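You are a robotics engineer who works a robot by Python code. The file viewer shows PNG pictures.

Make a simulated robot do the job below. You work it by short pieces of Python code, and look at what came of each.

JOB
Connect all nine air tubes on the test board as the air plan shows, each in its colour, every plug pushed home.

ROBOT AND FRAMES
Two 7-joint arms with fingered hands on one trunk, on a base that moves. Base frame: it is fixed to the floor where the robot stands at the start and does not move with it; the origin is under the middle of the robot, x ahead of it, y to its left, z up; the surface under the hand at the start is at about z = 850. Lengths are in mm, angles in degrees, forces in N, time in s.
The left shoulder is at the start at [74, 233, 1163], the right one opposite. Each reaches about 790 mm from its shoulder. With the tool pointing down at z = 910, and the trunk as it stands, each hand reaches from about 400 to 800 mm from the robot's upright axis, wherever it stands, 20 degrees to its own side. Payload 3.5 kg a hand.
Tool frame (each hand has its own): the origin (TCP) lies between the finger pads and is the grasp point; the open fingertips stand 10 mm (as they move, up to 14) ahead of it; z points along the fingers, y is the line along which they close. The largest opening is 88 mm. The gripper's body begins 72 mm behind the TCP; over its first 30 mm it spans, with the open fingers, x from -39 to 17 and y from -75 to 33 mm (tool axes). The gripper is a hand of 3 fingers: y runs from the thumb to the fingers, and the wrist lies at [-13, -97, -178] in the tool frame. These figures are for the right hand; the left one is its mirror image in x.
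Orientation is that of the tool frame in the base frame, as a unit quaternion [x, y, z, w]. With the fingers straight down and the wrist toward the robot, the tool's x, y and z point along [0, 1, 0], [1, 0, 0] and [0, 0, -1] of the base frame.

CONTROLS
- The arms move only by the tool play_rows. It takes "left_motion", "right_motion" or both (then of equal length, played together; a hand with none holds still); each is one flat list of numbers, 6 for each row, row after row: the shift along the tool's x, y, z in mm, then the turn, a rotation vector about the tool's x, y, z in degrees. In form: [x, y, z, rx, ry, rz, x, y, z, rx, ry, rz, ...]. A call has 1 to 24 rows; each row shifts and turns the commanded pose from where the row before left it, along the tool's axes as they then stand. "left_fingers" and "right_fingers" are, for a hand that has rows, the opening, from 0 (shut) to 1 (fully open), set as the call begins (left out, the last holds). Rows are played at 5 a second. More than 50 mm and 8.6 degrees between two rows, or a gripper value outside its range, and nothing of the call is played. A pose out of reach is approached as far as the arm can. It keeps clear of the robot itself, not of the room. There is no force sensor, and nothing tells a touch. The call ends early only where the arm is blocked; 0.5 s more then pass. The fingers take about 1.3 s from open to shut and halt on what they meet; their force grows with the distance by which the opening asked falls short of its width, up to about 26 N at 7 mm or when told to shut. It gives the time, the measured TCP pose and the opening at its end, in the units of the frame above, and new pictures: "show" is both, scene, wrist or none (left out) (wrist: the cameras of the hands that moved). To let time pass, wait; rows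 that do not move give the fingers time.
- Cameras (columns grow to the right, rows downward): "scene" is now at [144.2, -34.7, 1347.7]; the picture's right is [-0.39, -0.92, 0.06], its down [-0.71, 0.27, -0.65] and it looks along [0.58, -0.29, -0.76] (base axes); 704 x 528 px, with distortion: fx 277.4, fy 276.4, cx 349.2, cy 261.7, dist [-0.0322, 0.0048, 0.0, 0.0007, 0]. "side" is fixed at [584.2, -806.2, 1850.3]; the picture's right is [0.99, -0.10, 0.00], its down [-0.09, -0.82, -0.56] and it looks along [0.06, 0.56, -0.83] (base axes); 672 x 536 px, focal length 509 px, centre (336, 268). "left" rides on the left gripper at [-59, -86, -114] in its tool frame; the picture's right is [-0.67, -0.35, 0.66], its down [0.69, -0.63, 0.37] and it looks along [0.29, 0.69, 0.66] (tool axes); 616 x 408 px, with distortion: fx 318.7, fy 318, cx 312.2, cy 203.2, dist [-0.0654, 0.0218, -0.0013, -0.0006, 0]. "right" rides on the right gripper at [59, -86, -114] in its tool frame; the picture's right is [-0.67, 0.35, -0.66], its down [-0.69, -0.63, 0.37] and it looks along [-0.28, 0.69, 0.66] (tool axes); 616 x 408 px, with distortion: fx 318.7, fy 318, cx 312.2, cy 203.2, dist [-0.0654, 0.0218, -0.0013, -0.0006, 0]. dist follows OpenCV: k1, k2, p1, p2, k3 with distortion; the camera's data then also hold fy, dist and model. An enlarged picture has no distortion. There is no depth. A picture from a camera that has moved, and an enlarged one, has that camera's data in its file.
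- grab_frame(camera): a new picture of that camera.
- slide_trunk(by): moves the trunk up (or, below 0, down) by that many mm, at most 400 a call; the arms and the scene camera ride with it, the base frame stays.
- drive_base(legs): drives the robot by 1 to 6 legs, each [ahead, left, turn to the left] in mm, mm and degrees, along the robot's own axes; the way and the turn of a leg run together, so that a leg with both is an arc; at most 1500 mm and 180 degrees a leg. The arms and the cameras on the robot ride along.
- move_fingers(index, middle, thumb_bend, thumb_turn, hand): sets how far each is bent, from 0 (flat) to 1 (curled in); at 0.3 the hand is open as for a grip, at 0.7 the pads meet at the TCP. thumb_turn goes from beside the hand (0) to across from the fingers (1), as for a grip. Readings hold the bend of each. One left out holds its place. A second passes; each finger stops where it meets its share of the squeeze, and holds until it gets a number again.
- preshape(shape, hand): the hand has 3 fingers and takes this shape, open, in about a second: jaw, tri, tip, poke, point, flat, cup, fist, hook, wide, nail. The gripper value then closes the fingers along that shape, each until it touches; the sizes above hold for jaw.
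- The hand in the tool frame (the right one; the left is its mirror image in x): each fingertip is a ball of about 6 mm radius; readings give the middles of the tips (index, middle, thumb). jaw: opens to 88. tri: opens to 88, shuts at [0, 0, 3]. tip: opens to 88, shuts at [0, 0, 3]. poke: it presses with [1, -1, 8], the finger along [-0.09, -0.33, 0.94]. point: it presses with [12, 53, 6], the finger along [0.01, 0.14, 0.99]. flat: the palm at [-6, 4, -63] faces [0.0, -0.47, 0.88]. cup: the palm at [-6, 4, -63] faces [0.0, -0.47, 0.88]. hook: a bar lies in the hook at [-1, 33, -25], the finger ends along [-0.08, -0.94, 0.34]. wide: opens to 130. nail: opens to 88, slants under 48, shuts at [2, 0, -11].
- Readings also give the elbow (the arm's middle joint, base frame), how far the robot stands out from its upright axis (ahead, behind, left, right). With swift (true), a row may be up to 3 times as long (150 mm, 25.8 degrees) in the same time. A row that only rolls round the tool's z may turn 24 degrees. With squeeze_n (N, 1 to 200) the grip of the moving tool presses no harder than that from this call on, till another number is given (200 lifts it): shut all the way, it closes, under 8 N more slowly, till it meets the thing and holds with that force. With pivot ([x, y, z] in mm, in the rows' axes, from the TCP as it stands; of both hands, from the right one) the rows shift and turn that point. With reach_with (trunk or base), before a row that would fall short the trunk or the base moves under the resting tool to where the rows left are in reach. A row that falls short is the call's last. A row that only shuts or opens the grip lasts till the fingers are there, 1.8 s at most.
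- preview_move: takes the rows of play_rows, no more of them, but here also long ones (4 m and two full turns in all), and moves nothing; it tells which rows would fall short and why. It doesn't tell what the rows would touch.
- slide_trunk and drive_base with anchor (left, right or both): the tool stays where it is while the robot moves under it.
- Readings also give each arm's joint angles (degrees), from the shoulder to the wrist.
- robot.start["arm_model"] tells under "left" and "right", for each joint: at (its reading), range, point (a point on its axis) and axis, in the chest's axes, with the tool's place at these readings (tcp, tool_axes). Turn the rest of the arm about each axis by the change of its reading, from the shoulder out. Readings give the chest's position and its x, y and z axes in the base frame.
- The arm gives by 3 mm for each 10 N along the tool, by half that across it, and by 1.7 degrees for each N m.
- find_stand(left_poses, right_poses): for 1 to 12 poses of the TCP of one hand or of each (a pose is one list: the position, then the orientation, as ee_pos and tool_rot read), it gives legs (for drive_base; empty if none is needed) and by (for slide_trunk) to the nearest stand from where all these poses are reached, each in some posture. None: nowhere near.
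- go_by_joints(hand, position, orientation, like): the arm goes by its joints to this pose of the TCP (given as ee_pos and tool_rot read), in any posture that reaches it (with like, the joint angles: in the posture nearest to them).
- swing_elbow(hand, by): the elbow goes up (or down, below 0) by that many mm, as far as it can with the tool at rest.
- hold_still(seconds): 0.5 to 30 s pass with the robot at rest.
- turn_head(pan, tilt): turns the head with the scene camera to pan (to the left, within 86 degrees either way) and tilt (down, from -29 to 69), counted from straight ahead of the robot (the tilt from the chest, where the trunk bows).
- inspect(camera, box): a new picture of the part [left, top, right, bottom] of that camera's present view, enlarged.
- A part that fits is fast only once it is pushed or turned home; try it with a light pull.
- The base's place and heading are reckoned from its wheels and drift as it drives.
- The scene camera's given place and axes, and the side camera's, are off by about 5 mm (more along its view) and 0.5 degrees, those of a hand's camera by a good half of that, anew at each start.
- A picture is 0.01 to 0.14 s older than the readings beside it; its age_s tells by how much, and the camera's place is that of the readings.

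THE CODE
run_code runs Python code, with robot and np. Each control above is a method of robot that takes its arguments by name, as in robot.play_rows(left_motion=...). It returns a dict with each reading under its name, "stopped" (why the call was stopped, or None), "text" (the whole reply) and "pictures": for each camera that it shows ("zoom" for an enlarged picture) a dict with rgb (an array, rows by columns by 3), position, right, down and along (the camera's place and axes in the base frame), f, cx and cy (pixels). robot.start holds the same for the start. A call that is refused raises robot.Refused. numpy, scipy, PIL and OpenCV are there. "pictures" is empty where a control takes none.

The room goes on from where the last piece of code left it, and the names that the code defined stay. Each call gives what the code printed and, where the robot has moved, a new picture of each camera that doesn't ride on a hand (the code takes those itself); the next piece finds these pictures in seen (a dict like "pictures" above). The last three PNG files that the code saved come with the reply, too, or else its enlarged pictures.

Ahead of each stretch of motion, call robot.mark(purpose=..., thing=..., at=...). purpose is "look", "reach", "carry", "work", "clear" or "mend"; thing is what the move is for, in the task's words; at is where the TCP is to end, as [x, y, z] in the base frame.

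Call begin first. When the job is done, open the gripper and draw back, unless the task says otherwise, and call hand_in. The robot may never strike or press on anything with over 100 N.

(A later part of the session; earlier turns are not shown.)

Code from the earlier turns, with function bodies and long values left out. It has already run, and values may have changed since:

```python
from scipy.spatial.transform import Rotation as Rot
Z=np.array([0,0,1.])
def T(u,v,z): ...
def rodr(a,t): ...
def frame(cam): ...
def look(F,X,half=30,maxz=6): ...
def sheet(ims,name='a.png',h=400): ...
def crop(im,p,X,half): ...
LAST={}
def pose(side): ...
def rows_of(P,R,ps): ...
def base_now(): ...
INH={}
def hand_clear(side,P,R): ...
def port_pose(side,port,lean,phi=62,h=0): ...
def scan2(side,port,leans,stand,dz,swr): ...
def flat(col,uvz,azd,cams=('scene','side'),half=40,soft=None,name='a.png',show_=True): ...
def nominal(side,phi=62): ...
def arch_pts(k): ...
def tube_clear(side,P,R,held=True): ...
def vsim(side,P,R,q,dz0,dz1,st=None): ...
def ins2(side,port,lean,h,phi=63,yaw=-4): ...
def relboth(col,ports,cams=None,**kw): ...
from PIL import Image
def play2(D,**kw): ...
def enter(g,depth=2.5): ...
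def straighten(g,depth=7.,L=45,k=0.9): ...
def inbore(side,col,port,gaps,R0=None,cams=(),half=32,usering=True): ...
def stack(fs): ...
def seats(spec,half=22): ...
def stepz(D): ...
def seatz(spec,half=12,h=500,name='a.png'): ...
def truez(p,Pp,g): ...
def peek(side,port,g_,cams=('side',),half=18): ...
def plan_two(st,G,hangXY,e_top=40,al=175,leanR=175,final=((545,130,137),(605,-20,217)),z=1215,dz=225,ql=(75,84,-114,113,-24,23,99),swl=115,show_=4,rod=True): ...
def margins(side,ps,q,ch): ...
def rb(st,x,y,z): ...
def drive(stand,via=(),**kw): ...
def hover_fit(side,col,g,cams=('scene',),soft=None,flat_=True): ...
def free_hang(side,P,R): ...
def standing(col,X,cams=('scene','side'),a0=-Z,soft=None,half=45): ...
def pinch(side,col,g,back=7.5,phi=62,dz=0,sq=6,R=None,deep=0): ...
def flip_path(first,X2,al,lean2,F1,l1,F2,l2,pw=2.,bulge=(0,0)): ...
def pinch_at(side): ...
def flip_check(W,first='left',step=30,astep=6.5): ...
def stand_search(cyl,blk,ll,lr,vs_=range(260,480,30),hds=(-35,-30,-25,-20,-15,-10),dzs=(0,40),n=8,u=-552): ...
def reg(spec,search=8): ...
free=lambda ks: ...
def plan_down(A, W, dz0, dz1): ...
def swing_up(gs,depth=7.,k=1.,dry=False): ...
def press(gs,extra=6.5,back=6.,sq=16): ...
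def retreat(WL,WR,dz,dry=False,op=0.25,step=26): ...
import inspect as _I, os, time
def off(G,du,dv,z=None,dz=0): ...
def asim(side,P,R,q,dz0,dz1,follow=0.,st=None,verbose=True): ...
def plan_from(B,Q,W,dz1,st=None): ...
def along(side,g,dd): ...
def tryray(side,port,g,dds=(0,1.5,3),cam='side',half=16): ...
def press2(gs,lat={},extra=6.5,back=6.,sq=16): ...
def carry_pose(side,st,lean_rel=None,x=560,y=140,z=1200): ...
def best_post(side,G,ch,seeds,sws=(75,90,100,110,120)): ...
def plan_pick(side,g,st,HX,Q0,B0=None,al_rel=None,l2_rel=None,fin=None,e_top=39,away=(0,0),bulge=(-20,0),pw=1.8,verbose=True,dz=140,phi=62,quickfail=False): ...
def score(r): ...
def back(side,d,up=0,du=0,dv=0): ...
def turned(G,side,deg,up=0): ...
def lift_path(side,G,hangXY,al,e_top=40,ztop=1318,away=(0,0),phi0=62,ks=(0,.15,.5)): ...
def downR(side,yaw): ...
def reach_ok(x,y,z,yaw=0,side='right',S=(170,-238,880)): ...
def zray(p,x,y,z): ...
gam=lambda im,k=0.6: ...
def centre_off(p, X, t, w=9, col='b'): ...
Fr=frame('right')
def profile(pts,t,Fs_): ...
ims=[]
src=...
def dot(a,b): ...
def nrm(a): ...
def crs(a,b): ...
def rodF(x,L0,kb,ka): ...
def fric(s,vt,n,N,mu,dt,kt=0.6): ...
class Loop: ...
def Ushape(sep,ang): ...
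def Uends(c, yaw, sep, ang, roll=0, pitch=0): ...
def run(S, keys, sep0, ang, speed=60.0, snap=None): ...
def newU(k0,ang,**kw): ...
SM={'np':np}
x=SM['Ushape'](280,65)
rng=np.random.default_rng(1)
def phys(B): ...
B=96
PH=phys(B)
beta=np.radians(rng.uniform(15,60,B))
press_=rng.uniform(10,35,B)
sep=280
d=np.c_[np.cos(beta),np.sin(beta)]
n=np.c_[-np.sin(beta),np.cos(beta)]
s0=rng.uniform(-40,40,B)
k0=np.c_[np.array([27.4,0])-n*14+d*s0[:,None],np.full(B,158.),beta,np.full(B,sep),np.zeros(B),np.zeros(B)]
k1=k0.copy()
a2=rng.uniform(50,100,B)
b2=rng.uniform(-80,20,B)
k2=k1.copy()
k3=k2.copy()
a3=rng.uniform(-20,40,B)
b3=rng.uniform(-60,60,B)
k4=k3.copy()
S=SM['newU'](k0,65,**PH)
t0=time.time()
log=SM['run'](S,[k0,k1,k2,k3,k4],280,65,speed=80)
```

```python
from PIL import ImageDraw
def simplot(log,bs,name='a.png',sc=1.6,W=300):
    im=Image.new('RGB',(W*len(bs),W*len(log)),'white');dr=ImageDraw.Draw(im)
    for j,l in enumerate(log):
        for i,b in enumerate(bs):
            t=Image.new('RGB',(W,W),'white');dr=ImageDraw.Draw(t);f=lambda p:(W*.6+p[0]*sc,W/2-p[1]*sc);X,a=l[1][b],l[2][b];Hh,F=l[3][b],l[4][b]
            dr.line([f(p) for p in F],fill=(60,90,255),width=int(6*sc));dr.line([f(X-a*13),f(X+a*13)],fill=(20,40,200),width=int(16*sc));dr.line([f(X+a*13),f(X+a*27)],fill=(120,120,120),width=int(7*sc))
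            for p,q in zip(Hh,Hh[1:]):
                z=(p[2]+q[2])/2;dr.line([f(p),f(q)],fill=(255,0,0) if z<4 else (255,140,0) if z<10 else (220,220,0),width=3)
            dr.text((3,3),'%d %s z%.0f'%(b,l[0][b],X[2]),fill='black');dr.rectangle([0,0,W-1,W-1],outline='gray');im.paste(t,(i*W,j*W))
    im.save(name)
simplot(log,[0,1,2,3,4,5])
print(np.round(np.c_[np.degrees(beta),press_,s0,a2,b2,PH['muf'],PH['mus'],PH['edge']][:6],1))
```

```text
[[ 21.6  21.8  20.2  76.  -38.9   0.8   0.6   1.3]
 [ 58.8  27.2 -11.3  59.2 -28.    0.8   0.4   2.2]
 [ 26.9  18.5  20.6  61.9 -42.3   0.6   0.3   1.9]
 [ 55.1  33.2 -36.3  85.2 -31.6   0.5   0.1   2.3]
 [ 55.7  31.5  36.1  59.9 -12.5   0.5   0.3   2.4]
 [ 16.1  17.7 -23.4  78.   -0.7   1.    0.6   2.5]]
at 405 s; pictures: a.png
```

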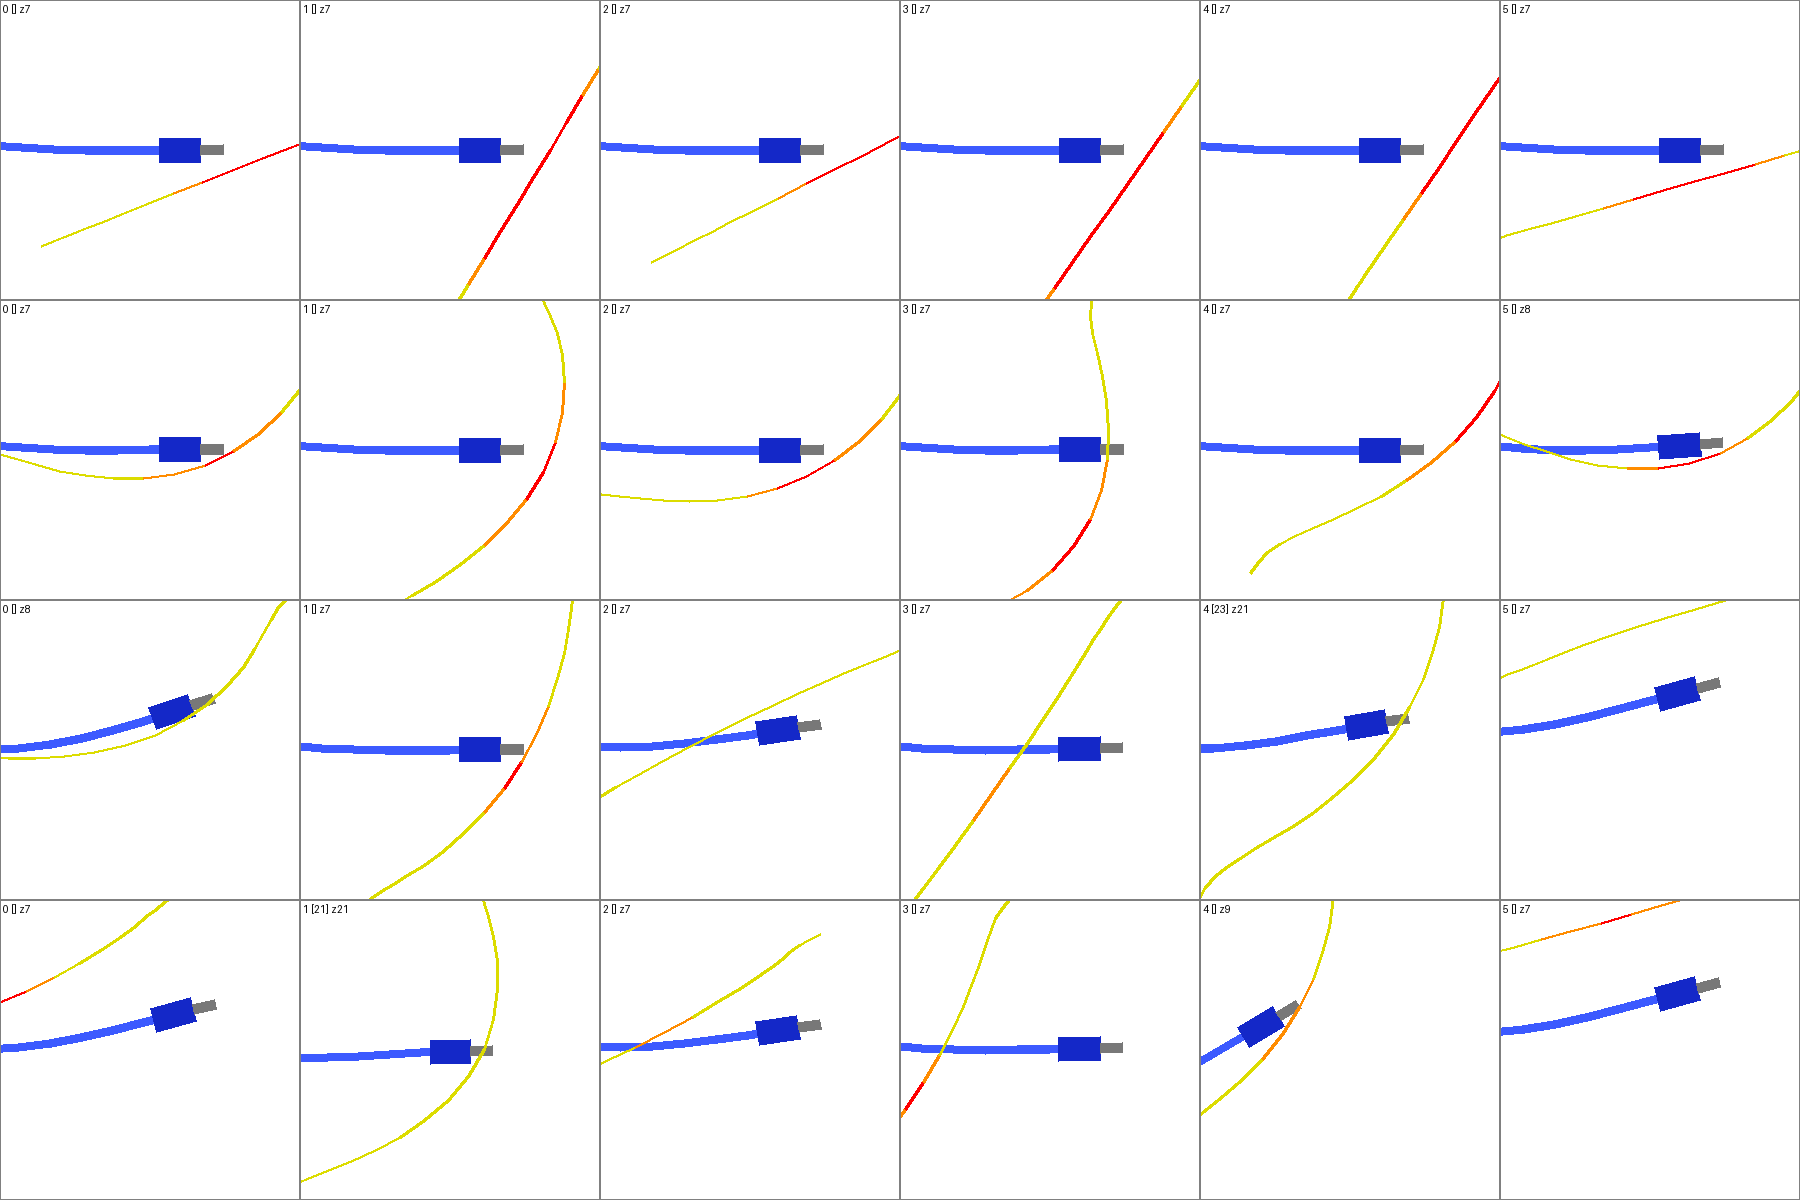

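```python
src=open('lib_sim.py').read()
old=src[src.index("            if (pen>0).any():"):src.index("            Q0=F[:,1:1+s.K]")]
new='''            ib,ip,ih=np.nonzero(pen>0);sP=np.zeros_like(s.sP)
            if len(ib):
                Rb=Rm[ib];n=np.einsum('ki,kij->kj',dd[ib,ip,ih]/d[ib,ip,ih,None],Rb);r=np.einsum('ki,kij->kj',cp[ib,ip,ih],Rb)+n*rr[ib,ip];t1=s.tp[ib,ip,ih,None];v=v0[ib,ih]+dv[ib,ih]*t1-vX[ib]-crs(Om[ib],r)
                N=np.maximum(0,kc*pen[ib,ip,ih]-cd*dot(v,n));st,f=fric(s.sP[ib,ip,ih],v,n,N,np.where(ip==0,s.mus[ib],s.muh[ib]),dt);sP[ib,ip,ih]=st;f+=n*N[:,None]
                np.add.at(fH,(ib,ih+s.i0),f*(1-t1));np.add.at(fH,(ib,ih+s.i0+1),f*t1);np.add.at(Ft,ib,-f);np.add.at(Mt,ib,-crs(r,f))
            s.sP=sP
'''
src=src.replace(old,new).replace("s.i0,s.i1=(4,20) if not freeend else (7,23)","s.i0,s.i1=win").replace("freeend=False):","freeend=False,win=(7,17)):").replace("s.K=6","s.K=4")
src=src.replace("def dot(a,b): return np.einsum('...i,...i->...',a,b)","def dot(a,b):\n    c=a*b;return c[...,0]+c[...,1]+c[...,2]")
src=src.replace("def crs(a,b): return np.stack([a[...,1]*b[...,2]-a[...,2]*b[...,1],a[...,2]*b[...,0]-a[...,0]*b[...,2],a[...,0]*b[...,1]-a[...,1]*b[...,0]],-1)","I1=np.array([1,2,0]);I2=np.array([2,0,1])\ndef crs(a,b): return a.take(I1,-1)*b.take(I2,-1)-a.take(I2,-1)*b.take(I1,-1)")
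src=src.replace("dt=5e-4","dt=6.5e-4").replace("T_/5e-4","T_/6.5e-4")
open('lib_sim.py','w').write(src);exec(src,SM)
def pocket(B,PH,sep=280,ang=65,**kw):
    dep=-SM['Ushape'](sep,ang)[:,1].min();k0=np.tile([17.5,0,dep+4,np.pi/2,sep,0,0.],(B,1));S=SM['newU'](k0,ang,**PH,**kw);S.F[:,0,2]+=5;S.F[:,1,2]-=0.3;return S,k0
B=96;PH=phys(B);S,k0=pocket(B,PH)
k1=k0.copy();k1[:,2]+=rng.uniform(12,40,B);k1[:,0]-=rng.uniform(10,50,B)
k2=k1.copy();k2[:,3]-=np.radians(rng.uniform(50,120,B));k2[:,5]=np.radians(rng.uniform(-10,30,B));k2[:,0]+=rng.uniform(-50,20,B);k2[:,1]+=rng.uniform(-30,70,B);k2[:,2]+=rng.uniform(-15,15,B)
k3=k2.copy();k3[:,3]+=np.radians(40);k3[:,5]=0;k3[:,0]-=60;k3[:,1]*=0.5
t0=time.time();log=SM['run'](S,[k0,k1,k2,k2,k3],280,65,speed=110);print(time.time()-t0,S.t)
def tally(log):
    for l in log: print(sum(len(u)>0 for u in l[0]),sum(len(u)==1 and u[0]<12 for u in l[0]),sum(len(u)==1 and u[0]<-13 for u in l[0]))
tally(log)
for b in range(B):
    if any(len(l[0][b]) and l[0][b][0]<12 for l in log): print(b,[l[0][b] for l in log],((k1-k0)[b,[0,2]]).round().tolist(),((k2-k1)[b,[0,1,2,3,5]]*[1,1,1,57.3,57.3]).round().tolist(),np.round([PH[k][b] for k in ('muf','mus','muh','edge','Wp')],2).tolist())
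simplot(log,[0,1,2,3,4,5])
```

```text
34.95769953727722 3.7758499999995876
96 0 0
7 0 0
5 0 0
6 0 0
at 405 s; pictures: a.png
```

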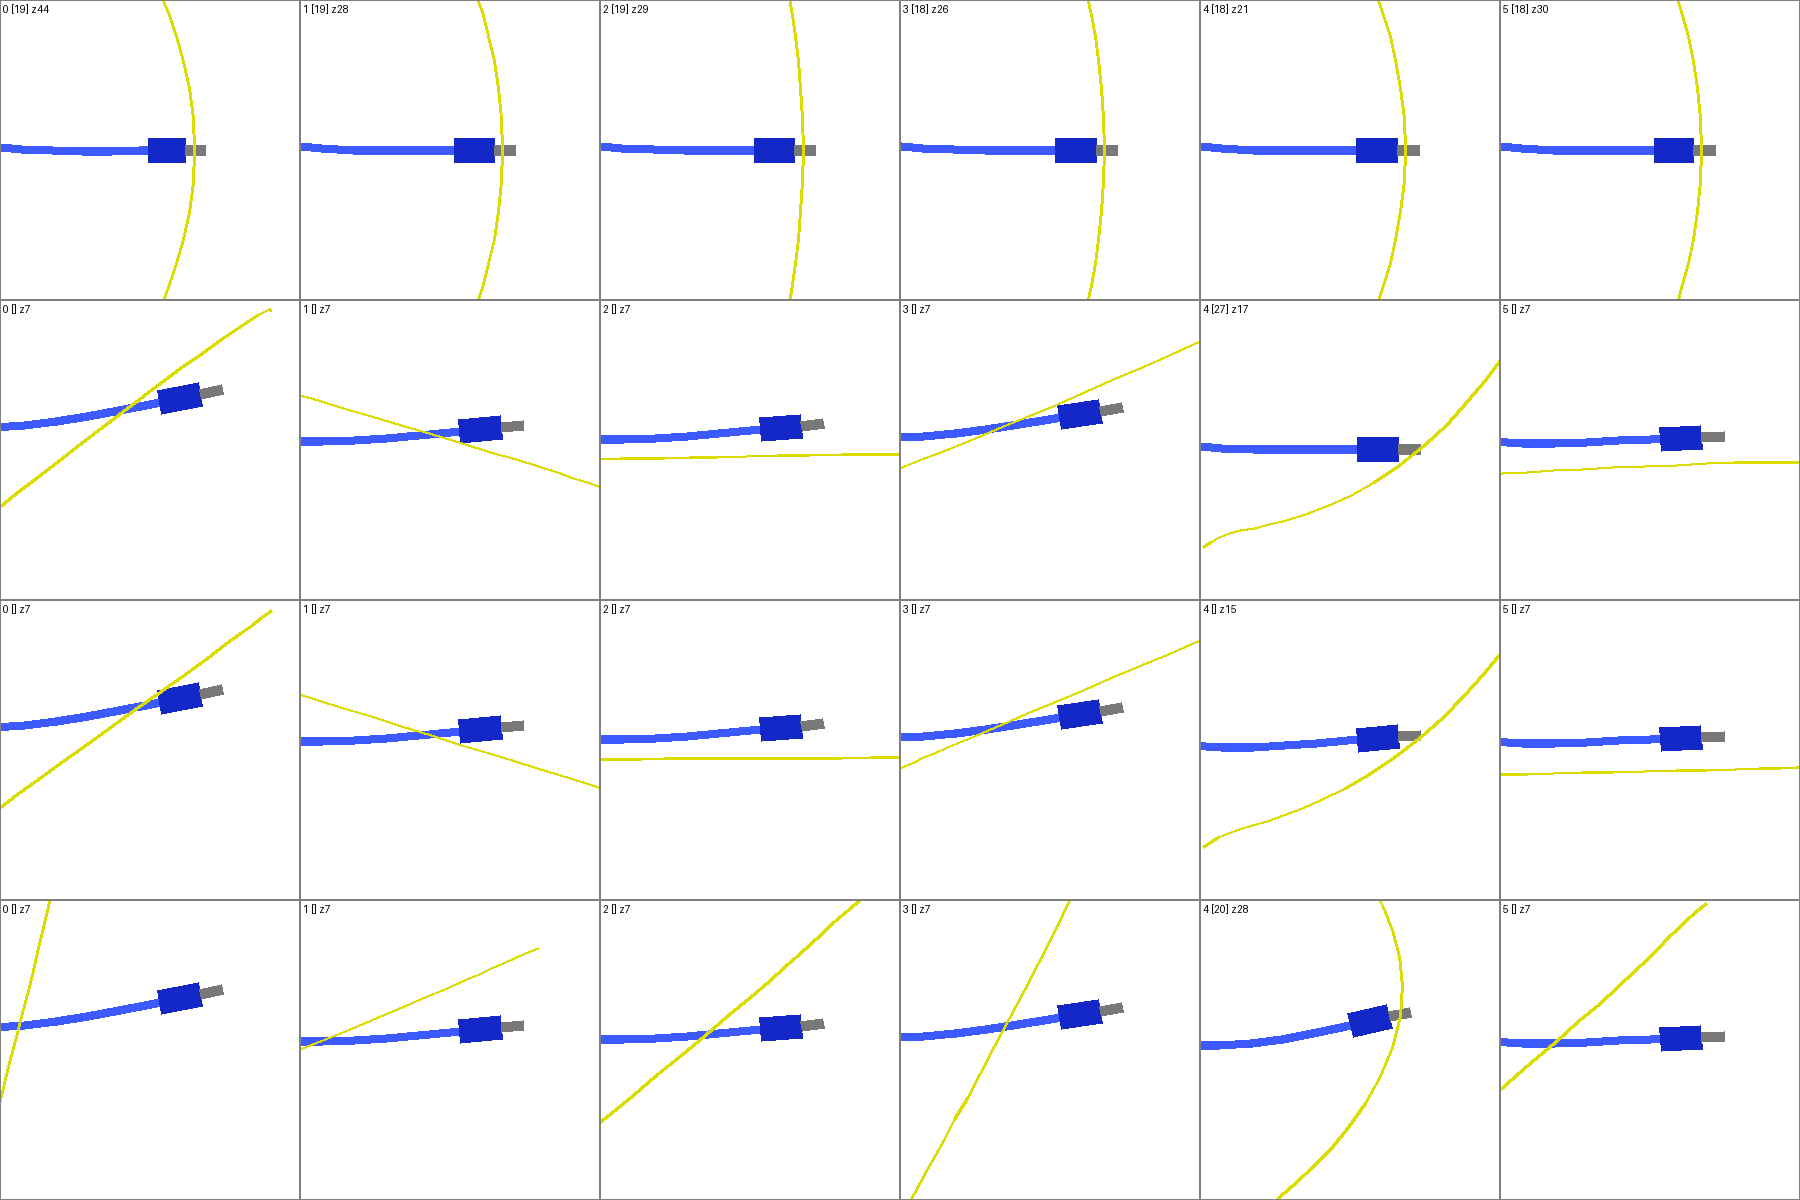

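```python
B=72;PH=phys(B);PH['mus']=np.repeat([.15,.4,.8],24);S,k0=pocket(B,PH,win=(8,16))
lean=np.tile(np.linspace(0.5,1.7,24),3);keys=[k0]
for hh in (20,40,60,80,100,120,140,170):
    k=k0.copy();back=np.minimum(lean*hh,lean*60+(hh-60)*0.9)+12;k[:,0]-=back;k[:,2]+=hh-np.clip(back-hh*0.45,0,None)**2/330;keys.append(k)
t0=time.time();log=SM['run'](S,keys,280,65,speed=60);print(time.time()-t0,S.t)
for b in range(0,B,2):
    zs=[l[1][b,2] for l in log];i=int(np.argmax(zs));print(PH['mus'][b],'lean %.2f muf %.2f Wp %.2f'%(lean[b],PH['muf'][b],PH['Wp'][b]),np.round(zs).astype(int).tolist(),'pitch %.0f'%np.degrees(np.arcsin(log[i][2][b,2])),'x %.0f'%log[i][1][b,0],log[i][0][b])
```

```text
24.109522819519043 3.720599999999603
0.15 lean 0.50 muf 0.54 Wp 0.07 [25, 43, 61, 78, 90, 8, 7, 7] pitch 53 x -33 []
0.15 lean 0.60 muf 0.83 Wp 0.14 [25, 43, 61, 78, 85, 7, 7, 7] pitch 52 x -33 []
0.15 lean 0.71 muf 0.85 Wp 0.12 [25, 43, 61, 78, 95, 84, 7, 7] pitch 57 x -38 [26]
0.15 lean 0.81 muf 0.73 Wp 0.07 [25, 43, 61, 78, 94, 108, 80, 7] pitch 73 x -56 []
0.15 lean 0.92 muf 0.50 Wp 0.12 [25, 43, 61, 78, 93, 105, 7, 7] pitch 74 x -57 []
0.15 lean 1.02 muf 0.55 Wp 0.05 [27, 46, 64, 81, 96, 110, 124, 141] pitch 81 x -104 []
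0.15 lean 1.13 muf 0.58 Wp 0.10 [26, 44, 62, 78, 93, 106, 116, 13] pitch 86 x -79 []
0.15 lean 1.23 muf 0.80 Wp 0.12 [25, 44, 62, 77, 92, 104, 107, 7] pitch 84 x -77 []
0.15 lean 1.33 muf 0.87 Wp 0.14 [26, 45, 64, 79, 93, 106, 117, 122] pitch 87 x -88 []
0.15 lean 1.44 muf 0.73 Wp 0.05 [27, 46, 65, 80, 94, 106, 117, 131] pitch 69 x -115 []
0.15 lean 1.54 muf 0.79 Wp 0.14 [26, 45, 64, 79, 92, 103, 113, 117] pitch 74 x -101 []
0.15 lean 1.65 muf 0.90 Wp 0.06 [27, 47, 66, 80, 93, 104, 113, 125] pitch 63 x -119 []
0.4 lean 0.50 muf 0.58 Wp 0.06 [25, 42, 60, 77, 93, 30, 7, 7] pitch 54 x -35 [27]
0.4 lean 0.60 muf 0.61 Wp 0.08 [25, 43, 61, 79, 96, 112, 111, 7] pitch 63 x -49 []
0.4 lean 0.71 muf 0.79 Wp 0.13 [25, 43, 61, 78, 94, 109, 25, 7] pitch 67 x -52 []
0.4 lean 0.81 muf 0.79 Wp 0.13 [25, 44, 62, 79, 95, 111, 125, 18] pitch 77 x -71 []
0.4 lean 0.92 muf 0.88 Wp 0.06 [26, 45, 62, 79, 95, 109, 122, 139] pitch 80 x -104 []
0.4 lean 1.02 muf 0.50 Wp 0.13 [25, 43, 61, 77, 92, 105, 116, 8] pitch 86 x -78 []
0.4 lean 1.13 muf 0.75 Wp 0.12 [25, 44, 62, 79, 93, 107, 119, 129] pitch 74 x -105 []
0.4 lean 1.23 muf 0.67 Wp 0.14 [25, 44, 62, 78, 93, 105, 117, 122] pitch 79 x -97 []
0.4 lean 1.33 muf 0.99 Wp 0.12 [26, 45, 63, 79, 93, 105, 116, 125] pitch 69 x -110 []
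0.4 lean 1.44 muf 0.64 Wp 0.09 [26, 45, 63, 78, 91, 103, 113, 124] pitch 65 x -114 []
0.4 lean 1.54 muf 0.58 Wp 0.06 [27, 47, 63, 77, 91, 103, 114, 128] pitch 72 x -119 []
0.4 lean 1.65 muf 0.86 Wp 0.12 [26, 46, 65, 79, 92, 103, 112, 125] pitch 63 x -120 []
0.8 lean 0.50 muf 0.84 Wp 0.07 [25, 43, 61, 78, 96, 113, 127, 7] pitch 66 x -58 []
0.8 lean 0.60 muf 0.81 Wp 0.07 [25, 43, 61, 78, 94, 111, 127, 8] pitch 72 x -65 []
0.8 lean 0.71 muf 0.56 Wp 0.06 [26, 44, 62, 79, 96, 112, 128, 151] pitch 82 x -92 []
0.8 lean 0.81 muf 0.92 Wp 0.10 [25, 44, 62, 79, 95, 111, 125, 146] pitch 84 x -98 []
0.8 lean 0.92 muf 0.57 Wp 0.13 [26, 44, 62, 79, 95, 110, 123, 143] pitch 82 x -103 []
0.8 lean 1.02 muf 0.73 Wp 0.12 [25, 43, 61, 77, 92, 106, 118, 133] pitch 75 x -107 []
0.8 lean 1.13 muf 0.68 Wp 0.08 [26, 45, 63, 80, 95, 108, 121, 138] pitch 78 x -108 []
0.8 lean 1.23 muf 0.50 Wp 0.13 [26, 44, 62, 78, 92, 105, 117, 134] pitch 74 x -113 []
0.8 lean 1.33 muf 0.87 Wp 0.09 [26, 46, 65, 80, 94, 107, 119, 134] pitch 73 x -111 []
0.8 lean 1.44 muf 0.53 Wp 0.13 [26, 45, 57, 69, 83, 97, 109, 127] pitch 76 x -127 []
0.8 lean 1.54 muf 0.60 Wp 0.06 [27, 47, 65, 80, 93, 105, 116, 129] pitch 70 x -117 []
0.8 lean 1.65 muf 0.99 Wp 0.13 [26, 46, 65, 80, 93, 104, 114, 126] pitch 64 x -118 []
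at 405 s; pictures: none, as the robot has not moved
```

```python
x,y,h=LAST['robot x, y, heading'];Rb=rodr(Z,np.radians(h));o=np.array([x,y,0])
def reach_pose(Xl,Rr,side='right'):
    P,R=pose(side);s=-1 if side=='right' else 1
    t=robot.preview_move(**{side+'_motion':rows_of(P,R,[(o+Rb@np.array([330,400*s,900]),Rr),(o+Rb@np.array(Xl,float),Rr)])})['text']
    return 'no clear posture' not in t and 'trunk moved' in t
def aimR(side,yaw,d):
    d=Rb@np.array(d,float);d/=np.linalg.norm(d);k=np.cross(-Z,d);Rr=downR(side,yaw)
    return Rot.from_rotvec(k/np.linalg.norm(k)*np.arccos(-d[2])).as_matrix()@Rr if np.linalg.norm(k)>1e-6 else Rr
for yaw in (0,-90,90):
  for d in ((0.1,0.1,-1),(-0.2,0.1,-1)):
    print(yaw,d,[(xx,reach_pose((xx,-130,125),aimR('right',yaw,d))) for xx in (265,280,295,310,330,350)])
# the base's front, from the right camera
pp=look(Fr,T(-385,40,20),170);k=411/520
for nm,px in (('bumper edge',(285,450)),('shell',(268,420)),('rim',(207,400)),('deck',(148,400))):
    print(nm,[ (z,(Rb.T@(zray(pp,px[0]*k,px[1]*k,z)-o))[:2].round().tolist()) for z in (30,100,200,280)])
```

```text
0 (0.1, 0.1, -1) [(265, False), (280, True), (295, True), (310, True), (330, True), (350, True)]
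0 (-0.2, 0.1, -1) [(265, True), (280, True), (295, True), (310, True), (330, False), (350, False)]
-90 (0.1, 0.1, -1) [(265, False), (280, False), (295, True), (310, True), (330, True), (350, True)]
-90 (-0.2, 0.1, -1) [(265, True), (280, True), (295, True), (310, True), (330, False), (350, False)]
90 (0.1, 0.1, -1) [(265, False), (280, True), (295, True), (310, True), (330, True), (350, True)]
90 (-0.2, 0.1, -1) [(265, True), (280, True), (295, True), (310, True), (330, False), (350, False)]
bumper edge [(30, [218.0, 1.0]), (100, [236.0, -5.0]), (200, [260.0, -15.0]), (280, [280.0, -22.0])]
shell [(30, [209.0, 22.0]), (100, [226.0, 14.0]), (200, [251.0, 3.0]), (280, [272.0, -6.0])]
rim [(30, [171.0, 42.0]), (100, [191.0, 33.0]), (200, [219.0, 21.0]), (280, [242.0, 11.0])]
deck [(30, [135.0, 51.0]), (100, [157.0, 41.0]), (200, [188.0, 28.0]), (280, [213.0, 17.0])]
at 405 s; pictures: scene, side, 1566_zoom.png
```

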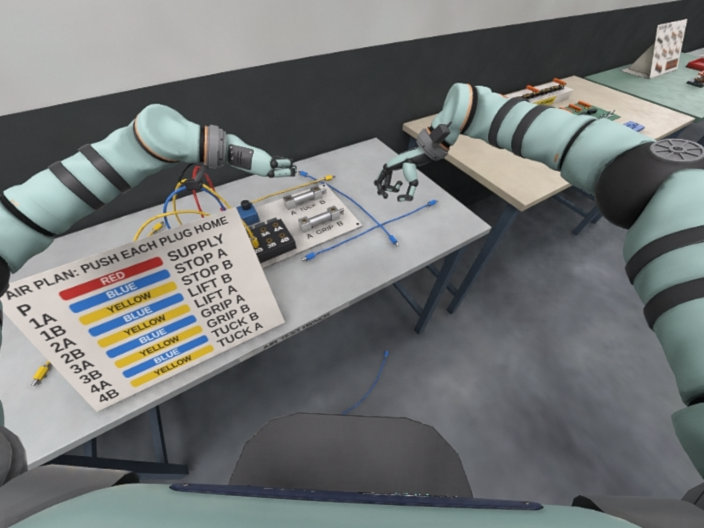

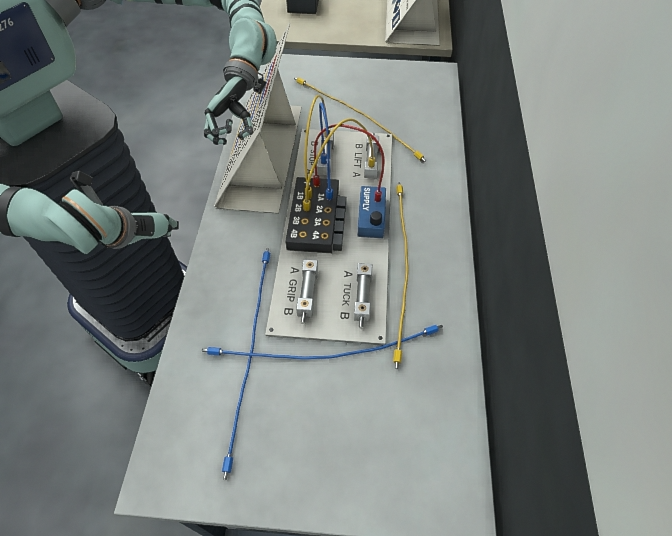

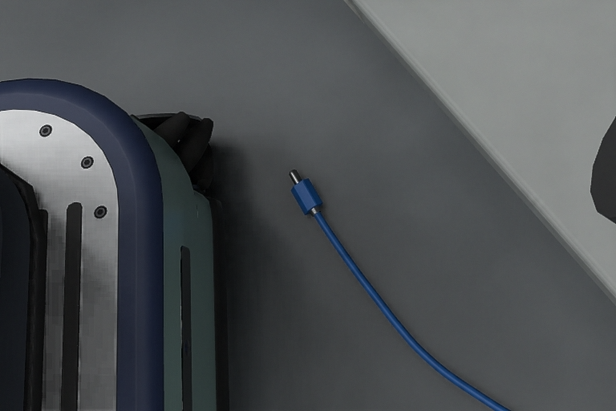

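```python
for d in ((-0.2,0.1,-1),(-0.4,0.1,-1)):
  for yaw in (0,-90,90): print(yaw,d,[(xx,zz,reach_pose((xx,-120,zz),aimR('right',yaw,d))) for xx,zz in ((235,140),(245,140),(255,140),(245,120),(255,120))])
for nm,px,z in (('wheel front',(270,175),75),('wheel outer',(235,142),75),('rim side',(40,100),200),('bumper end',(278,255),40)):
    print(nm,(Rb.T@(zray(pp,px[0]*k,px[1]*k,z)-o))[:2].round())
FT=np.array([[-384.5,75.6],[-391.6,33],[-399,-32],[-398,-112],[-375,-203],[-346,-273],[-308,-329],[-266,-385],[-250,-402]])
def foot_clear(st,hx=232,hy=235,r=60):
    t=np.linspace(0,1,6)[:,None,None];Pn=(FT[:-1]+(FT[1:]-FT[:-1])*t).reshape(-1,2);l=np.abs((Pn-st[:2])@rodr(Z,np.radians(st[2]))[:2,:2])-[hx-r,hy-r]
    return (np.linalg.norm(np.maximum(l,0),axis=1)+np.minimum(l.max(1),0)-r).min()
print(foot_clear(base_now()))
for ln in (228,233,238,243,250):
    P,R=port_pose('right','2A',ln,62,0);INH['right']=nominal('right');print('2A',ln,hand_clear('right',P,R),tube_clear('right',P,R))
for ln in (120,130,140,150):
    P,R=port_pose('left','LIFTB',ln,62,0);INH['left']=nominal('left');print('LIFTB',ln,hand_clear('left',P,R),tube_clear('left',P,R))
out=[]
for dz in (-120,-80,-40):
  for h_ in (-15,-8,0,6):
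    for v in range(280,400,20):
        s_=(-552,v,h_);b=scan2('right','2A',(234,238),s_,dz,(60,100))
        if b[0]<5: continue
        a=scan2('left','LIFTB',(135,140,145),s_,dz,(60,100));out.append((min(a[0],b[0]),round(foot_clear(np.array(s_))),dz,h_,v,a,b))
for o_ in sorted([x for x in out if x[1]>10])[::-1][:8]: print(o_)
print(sorted(out)[::-1][:3])
```

```text
0 (-0.2, 0.1, -1) [(235, 140, False), (245, 140, False), (255, 140, False), (245, 120, False), (255, 120, False)]
-90 (-0.2, 0.1, -1) [(235, 140, False), (245, 140, False), (255, 140, True), (245, 120, False), (255, 120, True)]
90 (-0.2, 0.1, -1) [(235, 140, False), (245, 140, False), (255, 140, True), (245, 120, False), (255, 120, True)]
0 (-0.4, 0.1, -1) [(235, 140, False), (245, 140, False), (255, 140, False), (245, 120, False), (255, 120, False)]
-90 (-0.4, 0.1, -1) [(235, 140, False), (245, 140, False), (255, 140, True), (245, 120, False), (255, 120, False)]
90 (-0.4, 0.1, -1) [(235, 140, False), (245, 140, False), (255, 140, True), (245, 120, False), (255, 120, False)]
wheel front [225. 167.]
wheel outer [203. 194.]
rim side [126. 210.]
bumper end [220. 121.]
41.77816387567094
2A 228 board 5 (part 9) stand 119 {'P': (59, 10), '1A': (22, 10), '1B': (27, 9), '2B': (-1, 8)}
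2A 233 board 3 (part 9) stand 120 {'P': (61, 10), '1A': (24, 10), '1B': (29, 9), '2B': (1, 8)}
2A 238 board 2 (part 9) stand 122 {'P': (63, 10), '1A': (26, 10), '1B': (31, 10), '2B': (3, 8)}
2A 243 board 2 (part 9) stand 124 {'P': (65, 10), '1A': (28, 16), '1B': (32, 10), '2B': (6, 8)}
2A 250 board 2 (part 9) stand 128 {'P': (67, 10), '1A': (28, 16), '1B': (34, 10), '2B': (8, 9)}
LIFTB 120 board 27 (part 14) stand 184 {'P': (197, 10), '1A': (124, 9), '1B': (70, 7), '2B': (84, 10)}
LIFTB 130 board 26 (part 14) stand 178 {'P': (194, 9), '1A': (120, 8), '1B': (64, 6), '2B': (80, 10)}
LIFTB 140 board 26 (part 14) stand 165 {'P': (189, 9), '1A': (114, 8), '1B': (57, 6), '2B': (76, 10)}
LIFTB 150 board 27 (part 14) stand 140 {'P': (186, 9), '1A': (109, 7), '1B': (52, 6), '2B': (72, 10)}
(84, 11, -80, -8, 340, (88, 145, 90, 33, 496), (84, 234, 100, 99, 563))
(80, 49, -80, 0, 360, (80, 140, 90, 46, 548), (87, 234, 100, 98, 547))
(77, 29, -80, 0, 340, (77, 140, 90, 46, 543), (90, 234, 90, 95, 537))
(69, 69, -80, 0, 380, (81, 140, 90, 45, 553), (69, 234, 100, 102, 557))
(65, 11, -40, -8, 340, (82, 140, 80, 44, 529), (65, 234, 100, 103, 580))
(64, 30, -80, -8, 360, (88, 145, 90, 32, 501), (64, 234, 100, 103, 572))
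(63, 85, -120, 6, 380, (74, 145, 100, 41, 554), (63, 234, 80, 103, 532))
(63, 69, -120, 0, 380, (74, 135, 100, 50, 551), (63, 234, 80, 104, 545))
[(88, -8, -80, -8, 320, (88, 140, 90, 41, 505), (90, 234, 90, 95, 555)), (87, -12, -80, -15, 300, (88, 145, 90, 32, 461), (87, 234, 100, 98, 574)), (86, -25, -80, -8, 300, (86, 135, 90, 50, 516), (90, 238, 100, 97, 558))]
at 405 s; pictures: scene, side
```

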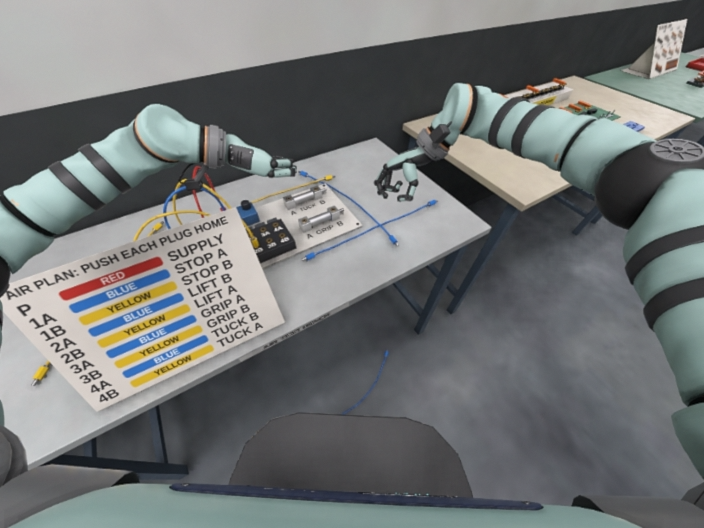

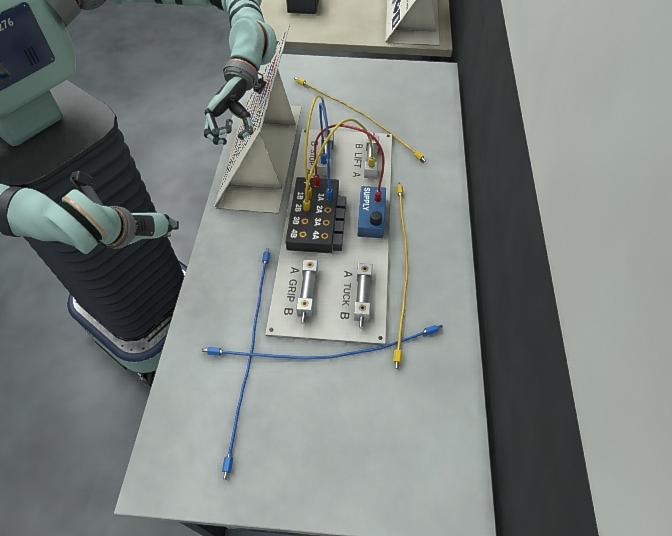

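```python
src=open('lib_sim.py').read()
if 's.wall' not in src:
    src=src.replace("s.t=0;s.Nlast=None","s.t=0;s.Nlast=None;s.wall=A(999.);s.vw=A(0.);s.sW=np.zeros((B,13,3));s.sHW=s.H*0")
    src=src.replace("        if on:\n","""        if s.wall.min()<900:
            Xv=np.array([-1.,0,0]);r=s.VL@Rm;r[...,0]+=s.VR;pen=X[:,None,0]+r[...,0]-s.wall[:,None];v=vX[:,None]+crs(Om[:,None],r);v[...,0]-=s.vw[:,None];N=np.maximum(0,kc*pen+cd*v[...,0])*(pen>0)
            s.sW,f=fric(s.sW,v,Xv,N,np.where(s.VR>0,s.mus[:,None],s.muh[:,None]),dt);f[...,0]-=N;Ft+=f.sum(1);Mt+=crs(r,f).sum(1)
            pen=H[...,0]+3-s.wall[:,None];N=np.maximum(0,kc*pen+cd*vH[...,0])*(pen>0);s.sHW,f=fric(s.sHW,vH,Xv,N,s.mut[:,None],dt);f[...,0]-=N;fH+=f;s.wall=s.wall+s.vw*dt
        if on:
""")
    open('lib_sim.py','w').write(src)
exec(src,SM)
# entry: trailing and pushing, by hand height
B=96;PH=phys(B);PH['mus']=np.tile([.15,.4,.8],32);sep,ang=260,60;dep=-SM['Ushape'](sep,ang)[:,1].min();print(dep)
prs=np.repeat(np.tile([15,30,45,60],2),12);mode=np.repeat([0,1],48)
k0=np.tile([42,0,dep+4,np.pi/2,sep,0,0.],(B,1));k0[mode==1,0]=70
k1=k0.copy();k1[:,2]-=prs;off_=np.sqrt(dep**2-(dep-prs)**2);k1[:,0]+=np.where(mode==0,-0.85,1.1)*off_
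k2=k1.copy();k2[:,0]-=np.where(mode==0,55,90)
k3=k2.copy();k3[:,0]=np.where(mode==0,k2[:,0]+5,17-0.55*off_);k3[:,2]+=np.where(mode==0,10,prs*0.8)
k4=k3.copy();k4[:,0]=-50;k4[:,2]=dep+30
S=SM['newU'](k0,ang,**PH,win=(8,16));t0=time.time();log=SM['run'](S,[k0,k1,k2,k3,k4],sep,ang,speed=70);print(time.time()-t0,S.t)
for m_ in (0,1):
  for p_ in (15,30,45,60):
    ii=np.nonzero((mode==m_)&(prs==p_))[0];print(m_,p_,[[sum(len(l[0][b])>0 for b in ii if PH['mus'][b]==mu) for mu in (.15,.4,.8)] for l in log],'apex',[l[3][ii,12][:,[0,2]].mean(0).round().tolist() for l in log])
```

```text
161.28305185970822
55.712440490722656 6.77300000000064
0 15 [[0, 0, 0], [4, 2, 0], [4, 2, 0], [4, 2, 0]] apex [[34.0, 3.0], [13.0, 14.0], [7.0, 17.0], [-1.0, 39.0]]
0 30 [[0, 0, 0], [4, 4, 0], [4, 4, 0], [4, 4, 0]] apex [[40.0, 3.0], [-1.0, 5.0], [-9.0, 6.0], [-17.0, 34.0]]
0 45 [[0, 0, 0], [4, 4, 0], [4, 4, 1], [4, 4, 1]] apex [[42.0, 3.0], [-2.0, 3.0], [-9.0, 3.0], [-23.0, 31.0]]
0 60 [[0, 0, 0], [4, 4, 1], [4, 4, 2], [4, 4, 2]] apex [[43.0, 3.0], [-2.0, 3.0], [-6.0, 3.0], [-23.0, 31.0]]
1 15 [[0, 0, 0], [0, 0, 0], [1, 0, 0], [1, 0, 0]] apex [[90.0, 3.0], [90.0, 3.0], [28.0, 9.0], [8.0, 44.0]]
1 30 [[0, 0, 0], [0, 0, 0], [4, 0, 0], [4, 0, 0]] apex [[93.0, 3.0], [95.0, 3.0], [24.0, 9.0], [15.0, 44.0]]
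1 45 [[0, 0, 0], [0, 0, 0], [4, 1, 0], [4, 2, 0]] apex [[96.0, 3.0], [98.0, 3.0], [22.0, 10.0], [13.0, 44.0]]
1 60 [[0, 0, 0], [0, 0, 0], [4, 1, 0], [4, 1, 0]] apex [[98.0, 3.0], [76.0, 3.0], [21.0, 10.0], [10.0, 42.0]]
at 405 s; pictures: none, as the robot has not moved
```

```python
import copy
B=96;PH=phys(B);PH['mus']=np.tile([.12,.3,.6],32);S,k0=pocket(B,PH,sep=sep,ang=ang,win=(8,16))
hh=np.repeat([55,75,95,120],24)*1.;lean=0.95
def liftkey(k0,hh):
    k=k0.copy();back=np.minimum(lean*hh,lean*60+(hh-60)*0.9)+12;k[:,0]-=back;k[:,2]+=hh-np.clip(back-hh*0.45,0,None)**2/330;return k
keys=[k0,liftkey(k0,hh*.5),liftkey(k0,hh),liftkey(k0,hh)];log=SM['run'](S,keys,sep,ang,speed=70);kt=keys[-1]
tipx=(S.X+S.Rm[:,2]*24.5)[:,0]+3.5;S.wall=tipx+4;S.vw[:]=-(4+10)/0.3;SM['run'](S,[kt,kt],sep,ang);S.vw[:]=0
ka=kt.copy();ka[:,0]=S.wall-20;ka[:,2]-=8      # toward the wall
kb=ka.copy();kb[:,0]=S.wall+10;kb[:,2]=dep-5   # down to the floor
kc_=kb.copy();kc_[:,0]=S.wall-150;kc_[:,2]=dep-10
log+=SM['run'](S,[kt,kt,ka,kb,kc_],sep,ang,speed=90)
for h_ in (55,75,95,120):
  for mu in (.12,.3,.6):
    ii=np.nonzero((hh==h_)&(PH['mus']==mu))[0];print(h_,mu,'pitch',np.degrees(np.arcsin(log[3][2][ii,2])).mean().round(),'z',[int(l[1][ii,2].mean()) for l in log[2:]],'end',[(log[-1][0][b],int(log[-1][1][b,2]),round(PH['muf'][b],1)) for b in ii])
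```

```text
55 0.12 pitch 44.0 z [57, 55, 48, 30, 32] end [([20], 8, np.float64(0.6)), ([-85], 52, np.float64(0.8)), ([-89], 58, np.float64(0.7)), ([21], 8, np.float64(0.5)), ([-82], 51, np.float64(0.9)), ([19], 11, np.float64(0.7)), ([19], 12, np.float64(0.7)), ([-86], 53, np.float64(0.8))]
55 0.3 pitch 41.0 z [58, 55, 49, 34, 35] end [([20], 8, np.float64(0.5)), ([-84], 51, np.float64(0.8)), ([-78], 46, np.float64(0.9)), ([19], 8, np.float64(0.6)), ([-86], 54, np.float64(0.7)), ([-82], 47, np.float64(0.7)), ([-88], 56, np.float64(0.8)), ([19], 9, np.float64(0.6))]
55 0.6 pitch 45.0 z [57, 54, 53, 51, 55] end [([-87], 55, np.float64(0.7)), ([-88], 56, np.float64(0.8)), ([27], 66, np.float64(1.0)), ([-87], 56, np.float64(0.9)), ([-85], 51, np.float64(0.6)), ([-85], 53, np.float64(0.8)), ([-78], 46, np.float64(0.9)), ([-86], 54, np.float64(0.6))]
75 0.12 pitch 57.0 z [74, 71, 64, 22, 24] end [([-65], 8, np.float64(0.8)), ([20], 8, np.float64(0.6)), ([20], 8, np.float64(0.6)), ([20], 8, np.float64(0.6)), ([22], 9, np.float64(0.7)), ([-65], 8, np.float64(0.9)), ([], 72, np.float64(0.9)), ([], 69, np.float64(0.9))]
75 0.3 pitch 57.0 z [74, 71, 64, 54, 59] end [([], 74, np.float64(0.9)), ([], 73, np.float64(0.9)), ([-88], 54, np.float64(0.8)), ([-87], 53, np.float64(0.6)), ([], 74, np.float64(0.9)), ([-79], 44, np.float64(0.7)), ([-80], 44, np.float64(0.5)), ([-87], 55, np.float64(0.5))]
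75 0.6 pitch 58.0 z [74, 71, 66, 55, 63] end [([], 74, np.float64(1.0)), ([-94], 60, np.float64(0.6)), ([], 72, np.float64(1.0)), ([-89], 55, np.float64(0.7)), ([-83], 49, np.float64(0.8)), ([-82], 47, np.float64(0.8)), ([], 71, np.float64(0.9)), ([], 72, np.float64(0.8))]
95 0.12 pitch 69.0 z [90, 87, 78, 43, 54] end [([], 82, np.float64(0.7)), ([], 81, np.float64(0.8)), ([20], 8, np.float64(0.6)), ([21], 8, np.float64(0.6)), ([], 82, np.float64(1.0)), ([21], 8, np.float64(0.6)), ([], 82, np.float64(0.8)), ([], 80, np.float64(0.9))]
95 0.3 pitch 70.0 z [89, 87, 78, 51, 63] end [([20], 8, np.float64(0.5)), ([], 82, np.float64(0.8)), ([21], 9, np.float64(0.6)), ([], 81, np.float64(0.7)), ([], 81, np.float64(0.7)), ([], 81, np.float64(0.9)), ([], 81, np.float64(0.7)), ([], 84, np.float64(0.7))]
95 0.6 pitch 70.0 z [90, 87, 78, 64, 75] end [([], 82, np.float64(0.9)), ([], 81, np.float64(0.7)), ([], 79, np.float64(0.7)), ([-76], 36, np.float64(0.7)), ([], 81, np.float64(0.9)), ([], 81, np.float64(0.9)), ([], 82, np.float64(1.0)), ([], 80, np.float64(0.9))]
120 0.12 pitch 83.0 z [107, 105, 95, 77, 89] end [([], 90, np.float64(1.0)), ([], 90, np.float64(0.6)), ([], 89, np.float64(0.8)), ([], 89, np.float64(0.7)), ([], 87, np.float64(0.8)), ([], 86, np.float64(0.9)), ([], 86, np.float64(0.5)), ([], 90, np.float64(0.6))]
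120 0.3 pitch 83.0 z [108, 104, 94, 79, 89] end [([], 91, np.float64(0.8)), ([], 89, np.float64(0.7)), ([], 90, np.float64(0.7)), ([], 89, np.float64(0.8)), ([], 92, np.float64(0.9)), ([], 89, np.float64(0.7)), ([], 88, np.float64(0.7)), ([], 86, np.float64(0.8))]
120 0.6 pitch 82.0 z [108, 105, 94, 78, 89] end [([], 90, np.float64(0.7)), ([], 88, np.float64(1.0)), ([], 90, np.float64(0.9)), ([], 88, np.float64(1.0)), ([], 90, np.float64(0.6)), ([], 85, np.float64(0.9)), ([], 90, np.float64(0.9)), ([], 89, np.float64(0.8))]
at 405 s; pictures: none, as the robot has not moved
```

```python
gB3=flat('b',(-181,-357),178,cams=('scene','side'),show_=False)
Q0={'left':np.array([58,62,-46,93,-67,50,45.]),'right':np.array([66,56,-52,77,-58,72,21.])}
res=[];t0=time.time()
for u in (-580,-620):
  for v in (-370,-430,-490):
    for h_ in (10,20,30):
        st_=(u,v,h_)
        if foot_clear(np.array(st_))<35: continue
        for HX in ((-185,-420),(-185,-480)):
            r=plan_pick('right',gB3,st_,HX,Q0,al_rel=150,l2_rel=140,verbose=False,quickfail=True)
            if r: res.append((round(score(r)),st_,HX,round(foot_clear(np.array(st_)))))
print(time.time()-t0)
for x_ in sorted(res)[::-1][:8]: print(x_)
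for b in sorted(res)[::-1][:2]:_=plan_pick('right',gB3,b[1],b[2],Q0,al_rel=150,l2_rel=140)
```

```text
[-180.89 -357.11  857.19] a [-0.997, 0.029, -0.07] tip [-208.21 -356.31  855.26] inl 0.68 n 75 sc 9.1 sd [0.48 0.62 0.85] [0.87 0.52 1.25] off [[0.0, 0.0], [-0.1, -0.2]]
11.348556995391846
(35, (-620, -490, 20), (-185, -420), 97)
(16, (-620, -370, 20), (-185, -420), 55)
(16, (-620, -430, 20), (-185, -480), 76)
(-2, (-620, -490, 30), (-185, -420), 114)
(-6, (-620, -430, 20), (-185, -420), 76)
(-6, (-620, -490, 20), (-185, -480), 97)
(-8, (-580, -490, 20), (-185, -420), 60)
(-1500, (-580, -430, 30), (-185, -420), 49)
   pick {'lim': 25, 'q6': 66, 'q6max': 66, 'stand': 357, 'body': 162, 'err': 0, 'elb': 27}
   second {'lim': 29, 'q6': 15, 'q6max': 49, 'stand': 177, 'body': 157, 'err': 0, 'elb': 74}
   lift {'lim': 14, 'q6': 70, 'q6max': 80, 'stand': 354, 'body': 167, 'err': 0, 'elb': 27}
   flip1 {'lim': 10, 'q6': 58, 'q6max': 79, 'stand': 441, 'body': 191, 'err': 0, 'elb': 63}
   flip2 {'lim': 43, 'q6': 14, 'q6max': 58, 'stand': 147, 'body': 162, 'err': 0, 'elb': 77}
   q pick [ 60.  13. -80.  27. -65.  66. 100.] 90 top [ 79.  57. -64.  87. -43.  80. 158.] second [ 43.  21. -69.  74. -74.  26.  33.] end [ 70.  48. -54.  63. -61.  78.  14.] [ 67.  54. -53.  77. -61.  58.  34.] apart 157
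   pick {'lim': 55, 'q6': 63, 'q6max': 63, 'stand': 357, 'body': 223, 'err': 0, 'elb': 57}
   second {'lim': 19, 'q6': -7, 'q6max': 49, 'stand': 104, 'body': 132, 'err': 0, 'elb': 66}
   lift {'lim': 22, 'q6': 68, 'q6max': 93, 'stand': 354, 'body': 227, 'err': 0, 'elb': 57}
   flip1 {'lim': 12, 'q6': 65, 'q6max': 91, 'stand': 326, 'body': 199, 'err': 0, 'elb': 63}
   flip2 {'lim': 31, 'q6': -2, 'q6max': 57, 'stand': 108, 'body': 145, 'err': 0, 'elb': 70}
   q pick [ 50.  37. -73.  57. -74.  63. 105.] 90 top [ 68.  74. -55.  95. -44.  93. 150.] second [  63.    6.  -99.   66. -119.   -7.  122.] end [ 68.  47. -48.  63. -67.  81.  15.] [ 69.  55. -56.  77. -58.  57.  32.] apart 166
at 405 s; pictures: 1601_zoom.png, 1602_zoom.png
```

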